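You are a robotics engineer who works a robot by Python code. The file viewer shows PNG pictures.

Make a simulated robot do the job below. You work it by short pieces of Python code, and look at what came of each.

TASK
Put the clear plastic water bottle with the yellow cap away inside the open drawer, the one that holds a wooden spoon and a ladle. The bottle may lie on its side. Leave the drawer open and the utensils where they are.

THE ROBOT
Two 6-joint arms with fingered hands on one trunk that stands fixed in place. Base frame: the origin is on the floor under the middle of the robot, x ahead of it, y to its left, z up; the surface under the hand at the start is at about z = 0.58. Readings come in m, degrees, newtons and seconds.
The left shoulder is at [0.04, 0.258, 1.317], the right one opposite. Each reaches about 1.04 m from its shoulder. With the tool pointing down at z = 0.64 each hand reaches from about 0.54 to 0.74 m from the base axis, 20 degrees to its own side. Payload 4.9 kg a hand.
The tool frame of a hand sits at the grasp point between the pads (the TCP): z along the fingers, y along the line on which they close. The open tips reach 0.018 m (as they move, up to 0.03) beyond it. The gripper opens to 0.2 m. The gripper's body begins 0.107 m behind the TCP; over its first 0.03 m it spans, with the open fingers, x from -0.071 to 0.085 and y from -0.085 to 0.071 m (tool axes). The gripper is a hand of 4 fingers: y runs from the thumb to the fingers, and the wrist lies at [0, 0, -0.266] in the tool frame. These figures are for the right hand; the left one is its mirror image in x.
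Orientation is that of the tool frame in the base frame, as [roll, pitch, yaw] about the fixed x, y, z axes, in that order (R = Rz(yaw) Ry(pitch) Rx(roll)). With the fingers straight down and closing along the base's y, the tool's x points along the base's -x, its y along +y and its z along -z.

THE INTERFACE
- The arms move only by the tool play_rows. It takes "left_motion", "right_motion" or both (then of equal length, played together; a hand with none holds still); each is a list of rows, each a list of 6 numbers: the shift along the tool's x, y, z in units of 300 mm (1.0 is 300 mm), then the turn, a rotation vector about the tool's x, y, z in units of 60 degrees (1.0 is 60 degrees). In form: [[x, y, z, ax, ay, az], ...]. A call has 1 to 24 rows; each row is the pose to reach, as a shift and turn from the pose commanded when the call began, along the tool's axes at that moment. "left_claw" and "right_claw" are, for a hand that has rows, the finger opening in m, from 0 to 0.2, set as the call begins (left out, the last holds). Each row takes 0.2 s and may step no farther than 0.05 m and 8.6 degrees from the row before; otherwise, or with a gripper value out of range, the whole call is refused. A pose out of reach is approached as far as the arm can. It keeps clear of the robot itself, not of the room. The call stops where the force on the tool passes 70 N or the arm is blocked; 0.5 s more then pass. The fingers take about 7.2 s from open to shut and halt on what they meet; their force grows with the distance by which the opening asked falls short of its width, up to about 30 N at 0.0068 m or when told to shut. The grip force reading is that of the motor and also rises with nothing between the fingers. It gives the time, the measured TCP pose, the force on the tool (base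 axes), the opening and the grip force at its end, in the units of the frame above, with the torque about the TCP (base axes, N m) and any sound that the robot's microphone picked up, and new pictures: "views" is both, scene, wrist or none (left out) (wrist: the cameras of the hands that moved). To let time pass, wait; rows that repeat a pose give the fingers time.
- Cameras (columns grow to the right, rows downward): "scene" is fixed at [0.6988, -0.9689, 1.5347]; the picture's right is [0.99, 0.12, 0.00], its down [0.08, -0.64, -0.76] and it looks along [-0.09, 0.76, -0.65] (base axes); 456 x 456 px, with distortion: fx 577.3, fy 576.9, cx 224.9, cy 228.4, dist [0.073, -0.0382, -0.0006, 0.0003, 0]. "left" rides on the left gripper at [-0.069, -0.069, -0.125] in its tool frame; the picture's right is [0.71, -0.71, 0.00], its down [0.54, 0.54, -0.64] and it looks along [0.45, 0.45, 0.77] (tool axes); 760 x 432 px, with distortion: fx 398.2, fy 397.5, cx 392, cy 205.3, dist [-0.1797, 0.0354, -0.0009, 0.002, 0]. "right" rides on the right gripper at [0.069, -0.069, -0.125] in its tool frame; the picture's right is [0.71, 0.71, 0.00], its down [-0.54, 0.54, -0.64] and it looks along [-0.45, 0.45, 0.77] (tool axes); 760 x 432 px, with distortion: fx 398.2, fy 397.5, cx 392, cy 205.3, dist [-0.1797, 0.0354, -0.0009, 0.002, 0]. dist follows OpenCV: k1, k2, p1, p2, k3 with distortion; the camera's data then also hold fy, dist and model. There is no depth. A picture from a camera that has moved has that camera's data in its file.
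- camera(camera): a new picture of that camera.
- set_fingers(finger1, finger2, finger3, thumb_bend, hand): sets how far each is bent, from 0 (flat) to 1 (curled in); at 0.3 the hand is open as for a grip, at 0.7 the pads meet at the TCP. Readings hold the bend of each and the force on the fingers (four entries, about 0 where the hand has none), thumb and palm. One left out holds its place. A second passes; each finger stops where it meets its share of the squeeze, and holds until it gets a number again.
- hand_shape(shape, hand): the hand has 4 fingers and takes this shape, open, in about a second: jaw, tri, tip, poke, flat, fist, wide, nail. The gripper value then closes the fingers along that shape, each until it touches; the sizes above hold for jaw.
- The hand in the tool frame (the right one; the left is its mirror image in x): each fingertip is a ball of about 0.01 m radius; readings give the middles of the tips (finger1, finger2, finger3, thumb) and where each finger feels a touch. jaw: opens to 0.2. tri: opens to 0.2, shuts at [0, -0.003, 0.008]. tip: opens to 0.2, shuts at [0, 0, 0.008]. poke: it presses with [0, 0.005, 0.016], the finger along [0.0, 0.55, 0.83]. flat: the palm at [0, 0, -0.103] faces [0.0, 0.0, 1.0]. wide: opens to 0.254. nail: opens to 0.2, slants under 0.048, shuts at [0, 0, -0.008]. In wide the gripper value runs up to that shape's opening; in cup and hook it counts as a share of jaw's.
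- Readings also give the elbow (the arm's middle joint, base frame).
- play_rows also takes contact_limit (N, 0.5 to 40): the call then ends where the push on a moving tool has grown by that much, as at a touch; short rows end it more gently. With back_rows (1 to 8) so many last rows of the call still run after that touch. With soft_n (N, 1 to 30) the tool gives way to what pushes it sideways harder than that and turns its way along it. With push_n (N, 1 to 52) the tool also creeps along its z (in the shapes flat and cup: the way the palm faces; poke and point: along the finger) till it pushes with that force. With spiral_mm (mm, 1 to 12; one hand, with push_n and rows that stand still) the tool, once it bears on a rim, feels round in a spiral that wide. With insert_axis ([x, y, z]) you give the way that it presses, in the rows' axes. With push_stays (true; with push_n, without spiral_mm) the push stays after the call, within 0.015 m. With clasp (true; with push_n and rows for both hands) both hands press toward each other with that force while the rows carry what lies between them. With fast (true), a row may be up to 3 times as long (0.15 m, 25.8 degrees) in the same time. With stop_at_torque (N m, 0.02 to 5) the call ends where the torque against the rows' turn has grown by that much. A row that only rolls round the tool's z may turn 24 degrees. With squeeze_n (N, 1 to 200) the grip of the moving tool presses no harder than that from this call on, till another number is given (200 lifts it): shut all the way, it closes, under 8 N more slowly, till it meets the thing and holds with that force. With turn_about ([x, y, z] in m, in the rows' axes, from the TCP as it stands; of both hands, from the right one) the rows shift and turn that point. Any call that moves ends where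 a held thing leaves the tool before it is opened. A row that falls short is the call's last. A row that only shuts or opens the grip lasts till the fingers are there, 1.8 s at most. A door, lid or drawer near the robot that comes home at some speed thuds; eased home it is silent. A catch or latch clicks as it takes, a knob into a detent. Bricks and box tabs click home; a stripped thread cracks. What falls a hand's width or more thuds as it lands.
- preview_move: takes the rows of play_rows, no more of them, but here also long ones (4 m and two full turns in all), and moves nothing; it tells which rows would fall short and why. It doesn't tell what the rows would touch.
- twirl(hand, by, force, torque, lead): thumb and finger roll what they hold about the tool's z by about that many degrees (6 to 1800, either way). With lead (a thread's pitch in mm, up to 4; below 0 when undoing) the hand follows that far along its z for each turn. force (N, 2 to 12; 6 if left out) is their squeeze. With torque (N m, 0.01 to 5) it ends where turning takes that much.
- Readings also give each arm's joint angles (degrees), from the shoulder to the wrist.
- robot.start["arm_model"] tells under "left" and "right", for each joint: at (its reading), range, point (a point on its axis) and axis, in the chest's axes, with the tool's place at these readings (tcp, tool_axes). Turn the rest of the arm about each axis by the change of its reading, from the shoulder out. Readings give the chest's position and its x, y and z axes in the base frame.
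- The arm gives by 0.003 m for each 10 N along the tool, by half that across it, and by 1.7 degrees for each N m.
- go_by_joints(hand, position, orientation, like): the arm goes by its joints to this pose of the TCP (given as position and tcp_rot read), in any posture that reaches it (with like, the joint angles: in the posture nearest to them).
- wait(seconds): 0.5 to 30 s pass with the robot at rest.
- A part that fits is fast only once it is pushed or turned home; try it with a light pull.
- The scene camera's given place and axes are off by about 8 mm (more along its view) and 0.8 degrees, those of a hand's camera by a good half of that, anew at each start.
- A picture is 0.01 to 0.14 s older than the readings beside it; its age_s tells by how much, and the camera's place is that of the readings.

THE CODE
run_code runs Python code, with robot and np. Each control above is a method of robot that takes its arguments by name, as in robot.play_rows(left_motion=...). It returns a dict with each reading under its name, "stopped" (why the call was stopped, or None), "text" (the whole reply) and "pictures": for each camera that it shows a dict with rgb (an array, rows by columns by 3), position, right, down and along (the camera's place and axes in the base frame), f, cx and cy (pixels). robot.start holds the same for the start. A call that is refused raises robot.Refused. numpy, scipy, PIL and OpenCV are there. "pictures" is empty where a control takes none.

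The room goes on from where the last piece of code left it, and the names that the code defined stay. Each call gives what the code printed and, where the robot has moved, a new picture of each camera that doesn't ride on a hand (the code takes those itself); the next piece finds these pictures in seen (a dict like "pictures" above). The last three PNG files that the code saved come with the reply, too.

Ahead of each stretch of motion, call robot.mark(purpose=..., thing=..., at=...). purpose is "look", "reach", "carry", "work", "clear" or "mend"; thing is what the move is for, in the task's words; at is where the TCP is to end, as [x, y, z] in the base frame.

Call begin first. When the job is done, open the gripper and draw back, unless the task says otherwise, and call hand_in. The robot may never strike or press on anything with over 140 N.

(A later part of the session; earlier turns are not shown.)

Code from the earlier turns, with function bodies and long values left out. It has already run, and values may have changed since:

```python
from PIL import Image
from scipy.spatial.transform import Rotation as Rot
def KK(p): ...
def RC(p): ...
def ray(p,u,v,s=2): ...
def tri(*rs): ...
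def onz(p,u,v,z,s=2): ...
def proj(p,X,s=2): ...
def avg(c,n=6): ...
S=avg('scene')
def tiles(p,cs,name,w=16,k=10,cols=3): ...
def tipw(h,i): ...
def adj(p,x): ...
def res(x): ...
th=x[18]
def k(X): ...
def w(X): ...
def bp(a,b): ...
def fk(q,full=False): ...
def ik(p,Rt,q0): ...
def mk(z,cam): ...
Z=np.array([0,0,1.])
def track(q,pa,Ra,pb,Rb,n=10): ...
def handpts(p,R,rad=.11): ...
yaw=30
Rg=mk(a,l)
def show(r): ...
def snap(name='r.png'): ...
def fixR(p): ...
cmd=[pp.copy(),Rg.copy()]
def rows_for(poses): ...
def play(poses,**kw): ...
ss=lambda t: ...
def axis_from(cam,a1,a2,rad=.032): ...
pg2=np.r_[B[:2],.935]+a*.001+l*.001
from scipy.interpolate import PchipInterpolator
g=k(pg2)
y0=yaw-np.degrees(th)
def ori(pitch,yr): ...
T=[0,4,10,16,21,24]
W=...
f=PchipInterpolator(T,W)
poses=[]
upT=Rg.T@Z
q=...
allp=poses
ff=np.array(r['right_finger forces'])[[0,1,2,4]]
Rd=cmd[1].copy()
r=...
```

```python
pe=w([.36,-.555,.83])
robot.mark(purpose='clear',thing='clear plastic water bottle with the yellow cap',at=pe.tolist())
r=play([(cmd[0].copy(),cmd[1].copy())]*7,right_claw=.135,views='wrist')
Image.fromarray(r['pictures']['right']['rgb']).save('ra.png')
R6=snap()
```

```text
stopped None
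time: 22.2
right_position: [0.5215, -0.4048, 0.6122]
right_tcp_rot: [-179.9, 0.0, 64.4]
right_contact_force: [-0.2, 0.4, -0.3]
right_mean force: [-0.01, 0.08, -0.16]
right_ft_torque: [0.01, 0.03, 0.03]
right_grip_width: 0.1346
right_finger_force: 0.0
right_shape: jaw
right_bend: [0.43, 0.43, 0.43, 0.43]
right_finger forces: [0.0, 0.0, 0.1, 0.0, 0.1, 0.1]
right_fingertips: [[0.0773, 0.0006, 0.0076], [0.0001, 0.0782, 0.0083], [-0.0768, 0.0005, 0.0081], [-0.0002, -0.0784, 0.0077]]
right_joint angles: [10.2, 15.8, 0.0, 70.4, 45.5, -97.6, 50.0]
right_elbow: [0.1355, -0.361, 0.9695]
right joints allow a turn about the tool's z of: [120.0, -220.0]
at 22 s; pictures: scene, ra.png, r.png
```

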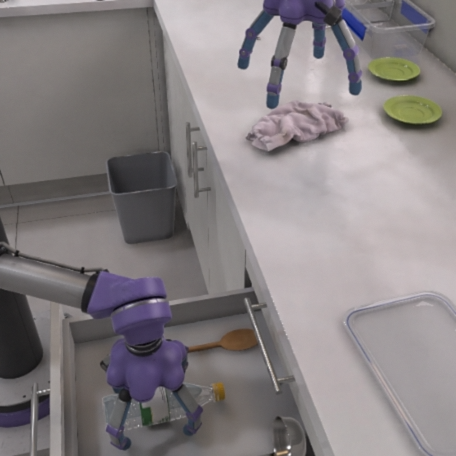

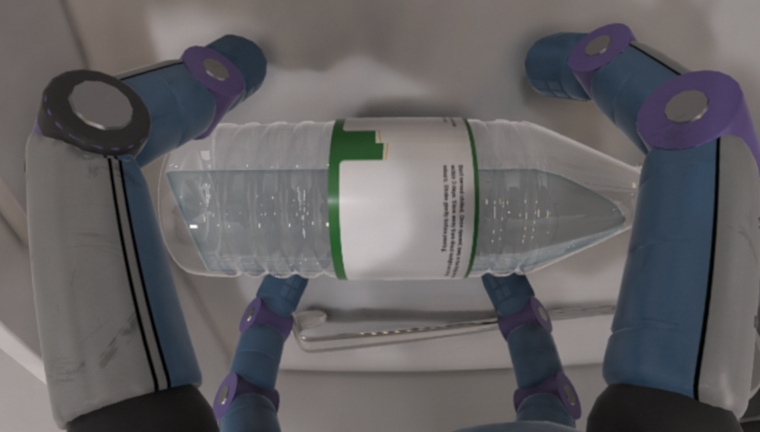

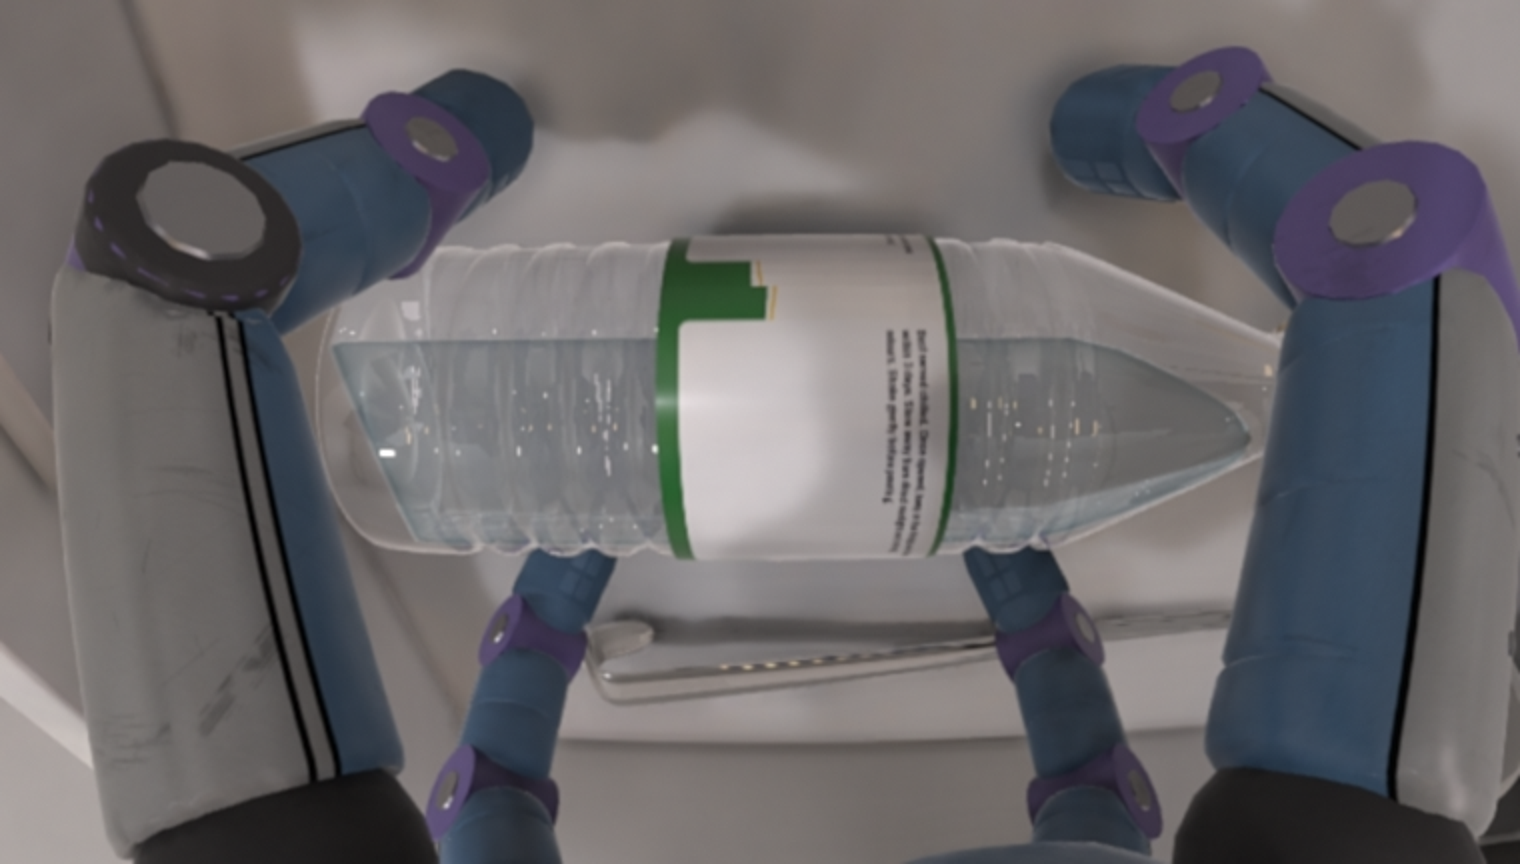

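```python
ps=cmd[0].copy();pe=np.r_[ps[:2],.82]
poses=[(ps+(pe-ps)*ss(t),cmd[1].copy()) for t in np.linspace(0,1,10)[1:]]
pv=robot.preview_move(right_motion=rows_for(poses))['text'];print(pv)
if pv.startswith('every row'):
    robot.mark(purpose='clear',thing='clear plastic water bottle with the yellow cap',at=pe.tolist())
    r=play(poses,right_claw=.16);R7=snap()
    S7=avg('scene',3);Image.fromarray(np.hstack([S['rgb'],S7['rgb']])).resize((1824,912),Image.BICUBIC).save('cmp.png')
```

```text
every row is in reach
right fingertips at the last pose, as now bent (base frame): [[0.557, -0.335, 0.811], [0.593, -0.439, 0.811], [0.49, -0.474, 0.811], [0.453, -0.371, 0.811]]
stopped None
time: 24.4
right_position: [0.5223, -0.4048, 0.8189]
right_tcp_rot: [179.9, 0.0, 64.4]
right_contact_force: [-0.5, -0.6, -0.4]
right_ft_torque: [-0.01, -0.01, 0.0]
right_grip_width: 0.1547
right_finger_force: 0.2
right_shape: jaw
right_bend: [0.38, 0.38, 0.38, 0.4]
right_finger forces: [0.0, 0.0, 0.1, 0.0, 0.1, 0.0]
right_fingertips: [[0.0889, -0.0002, 0.0079], [0.0006, 0.0888, 0.0079], [-0.0893, 0.0001, 0.0078], [-0.0001, -0.0895, 0.0072]]
right_joint angles: [10.5, 24.9, 0.0, 98.4, 78.3, -138.2, 81.9]
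right_elbow: [0.1337, -0.4156, 0.9904]
right joints allow a turn about the tool's z of: [90.0, -250.0]
at 24 s; pictures: scene, r.png, cmp.png
```

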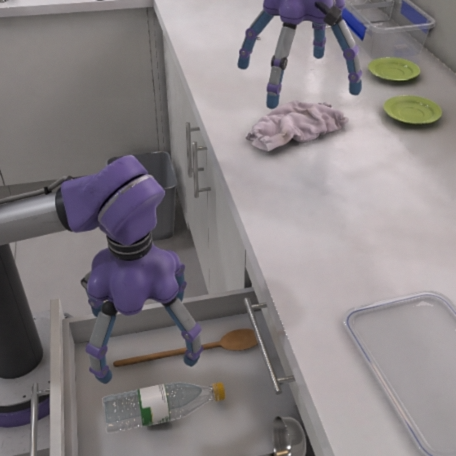

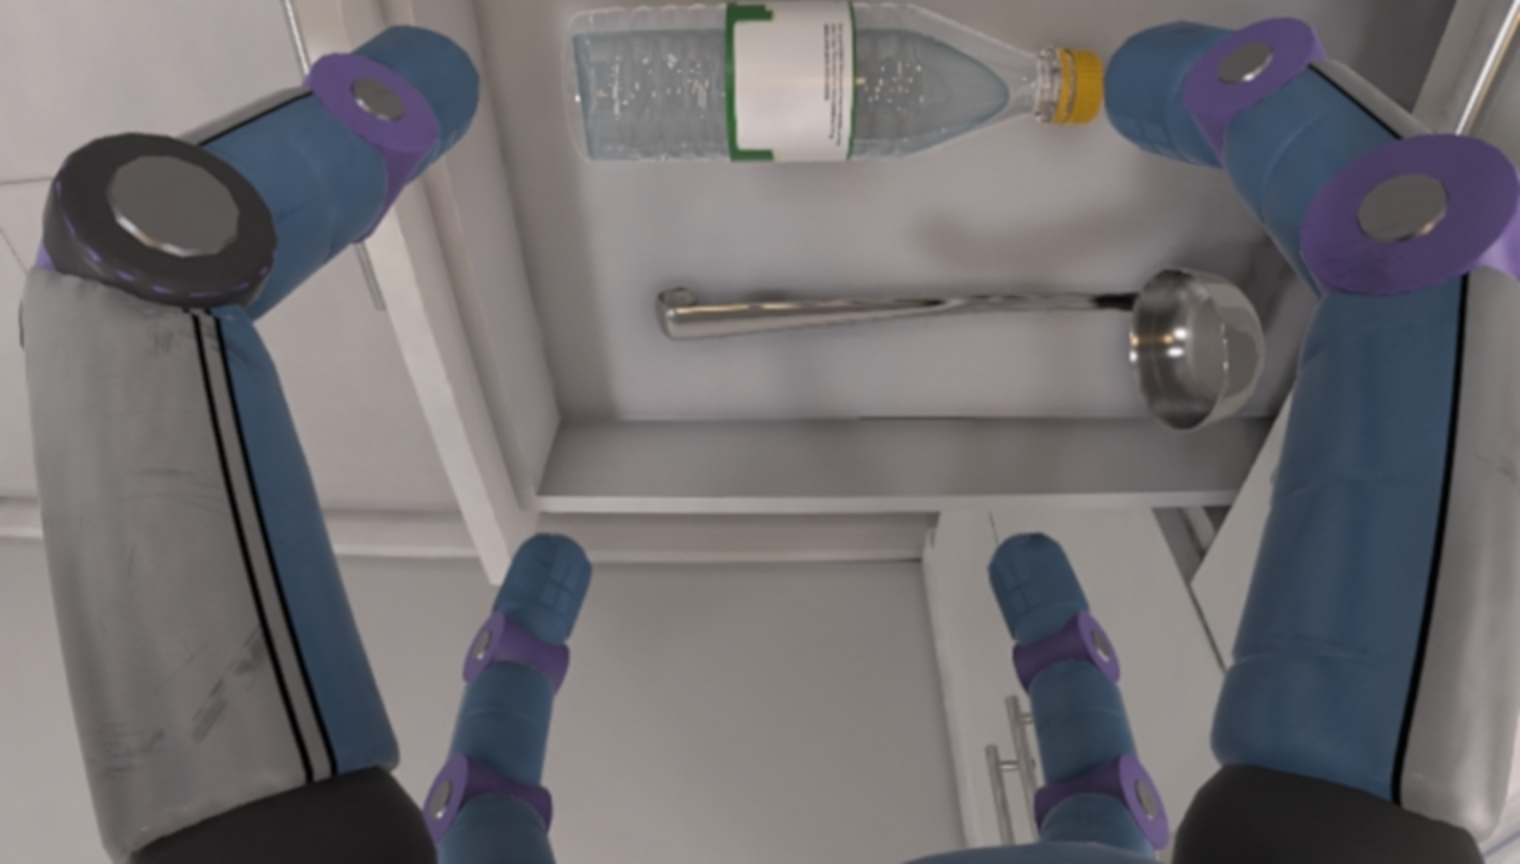

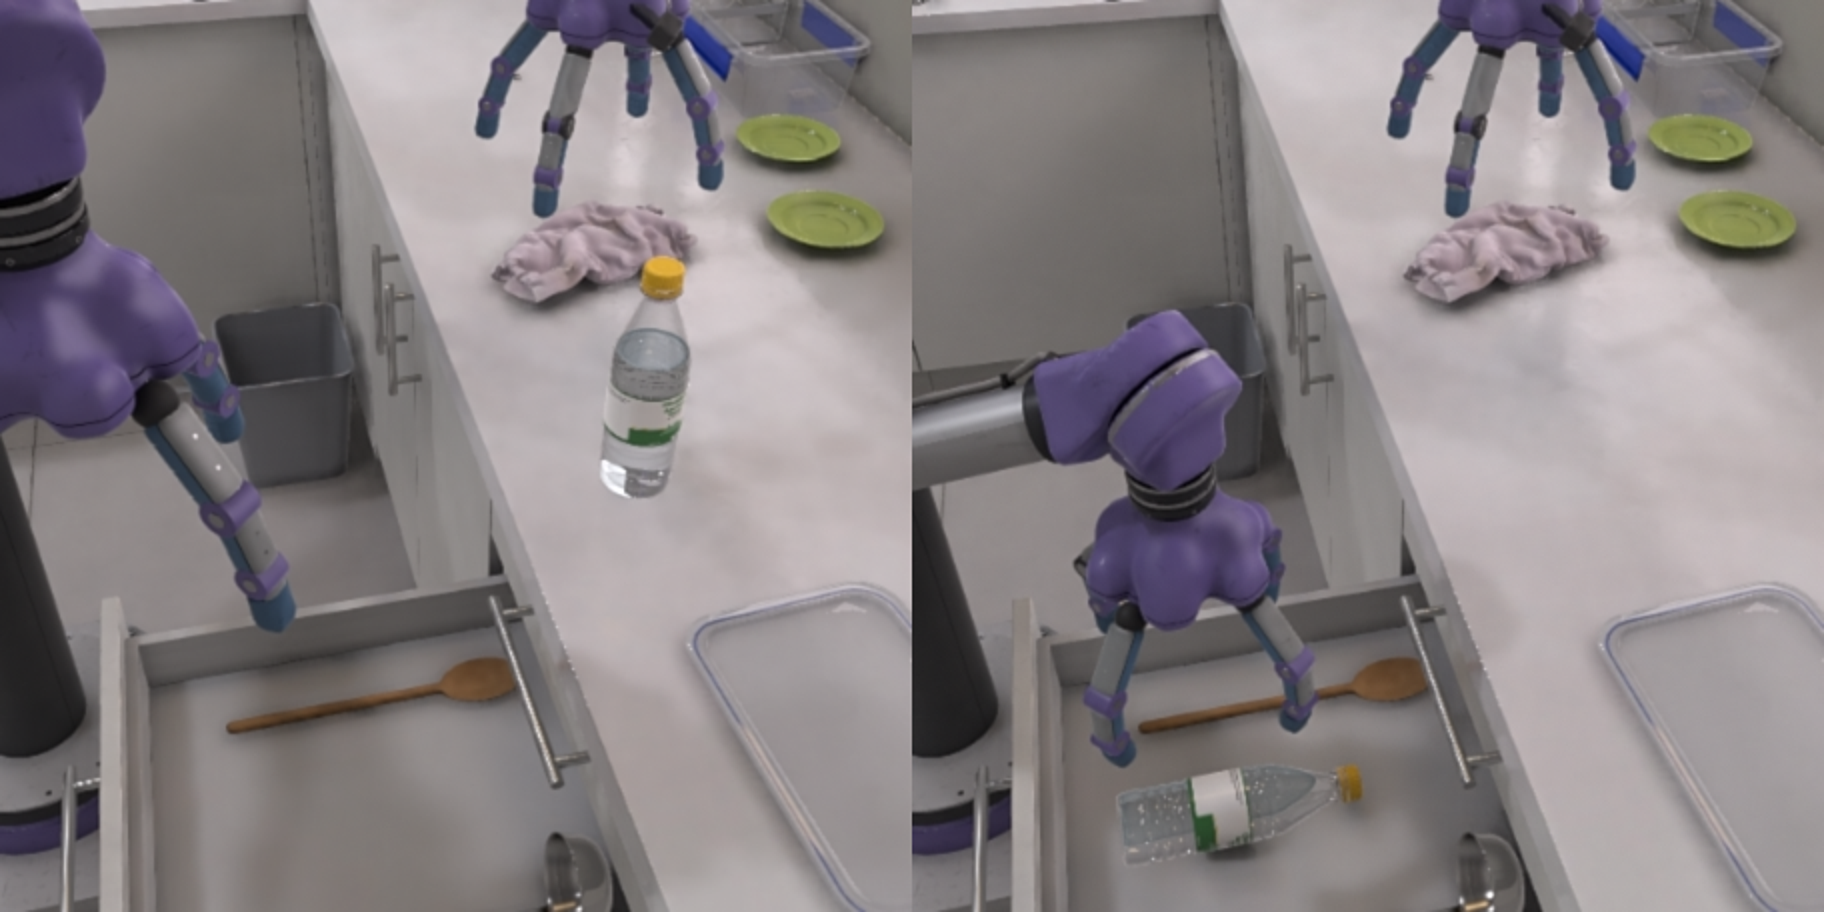

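Request:
hand_in()

```text
Handed in.
```

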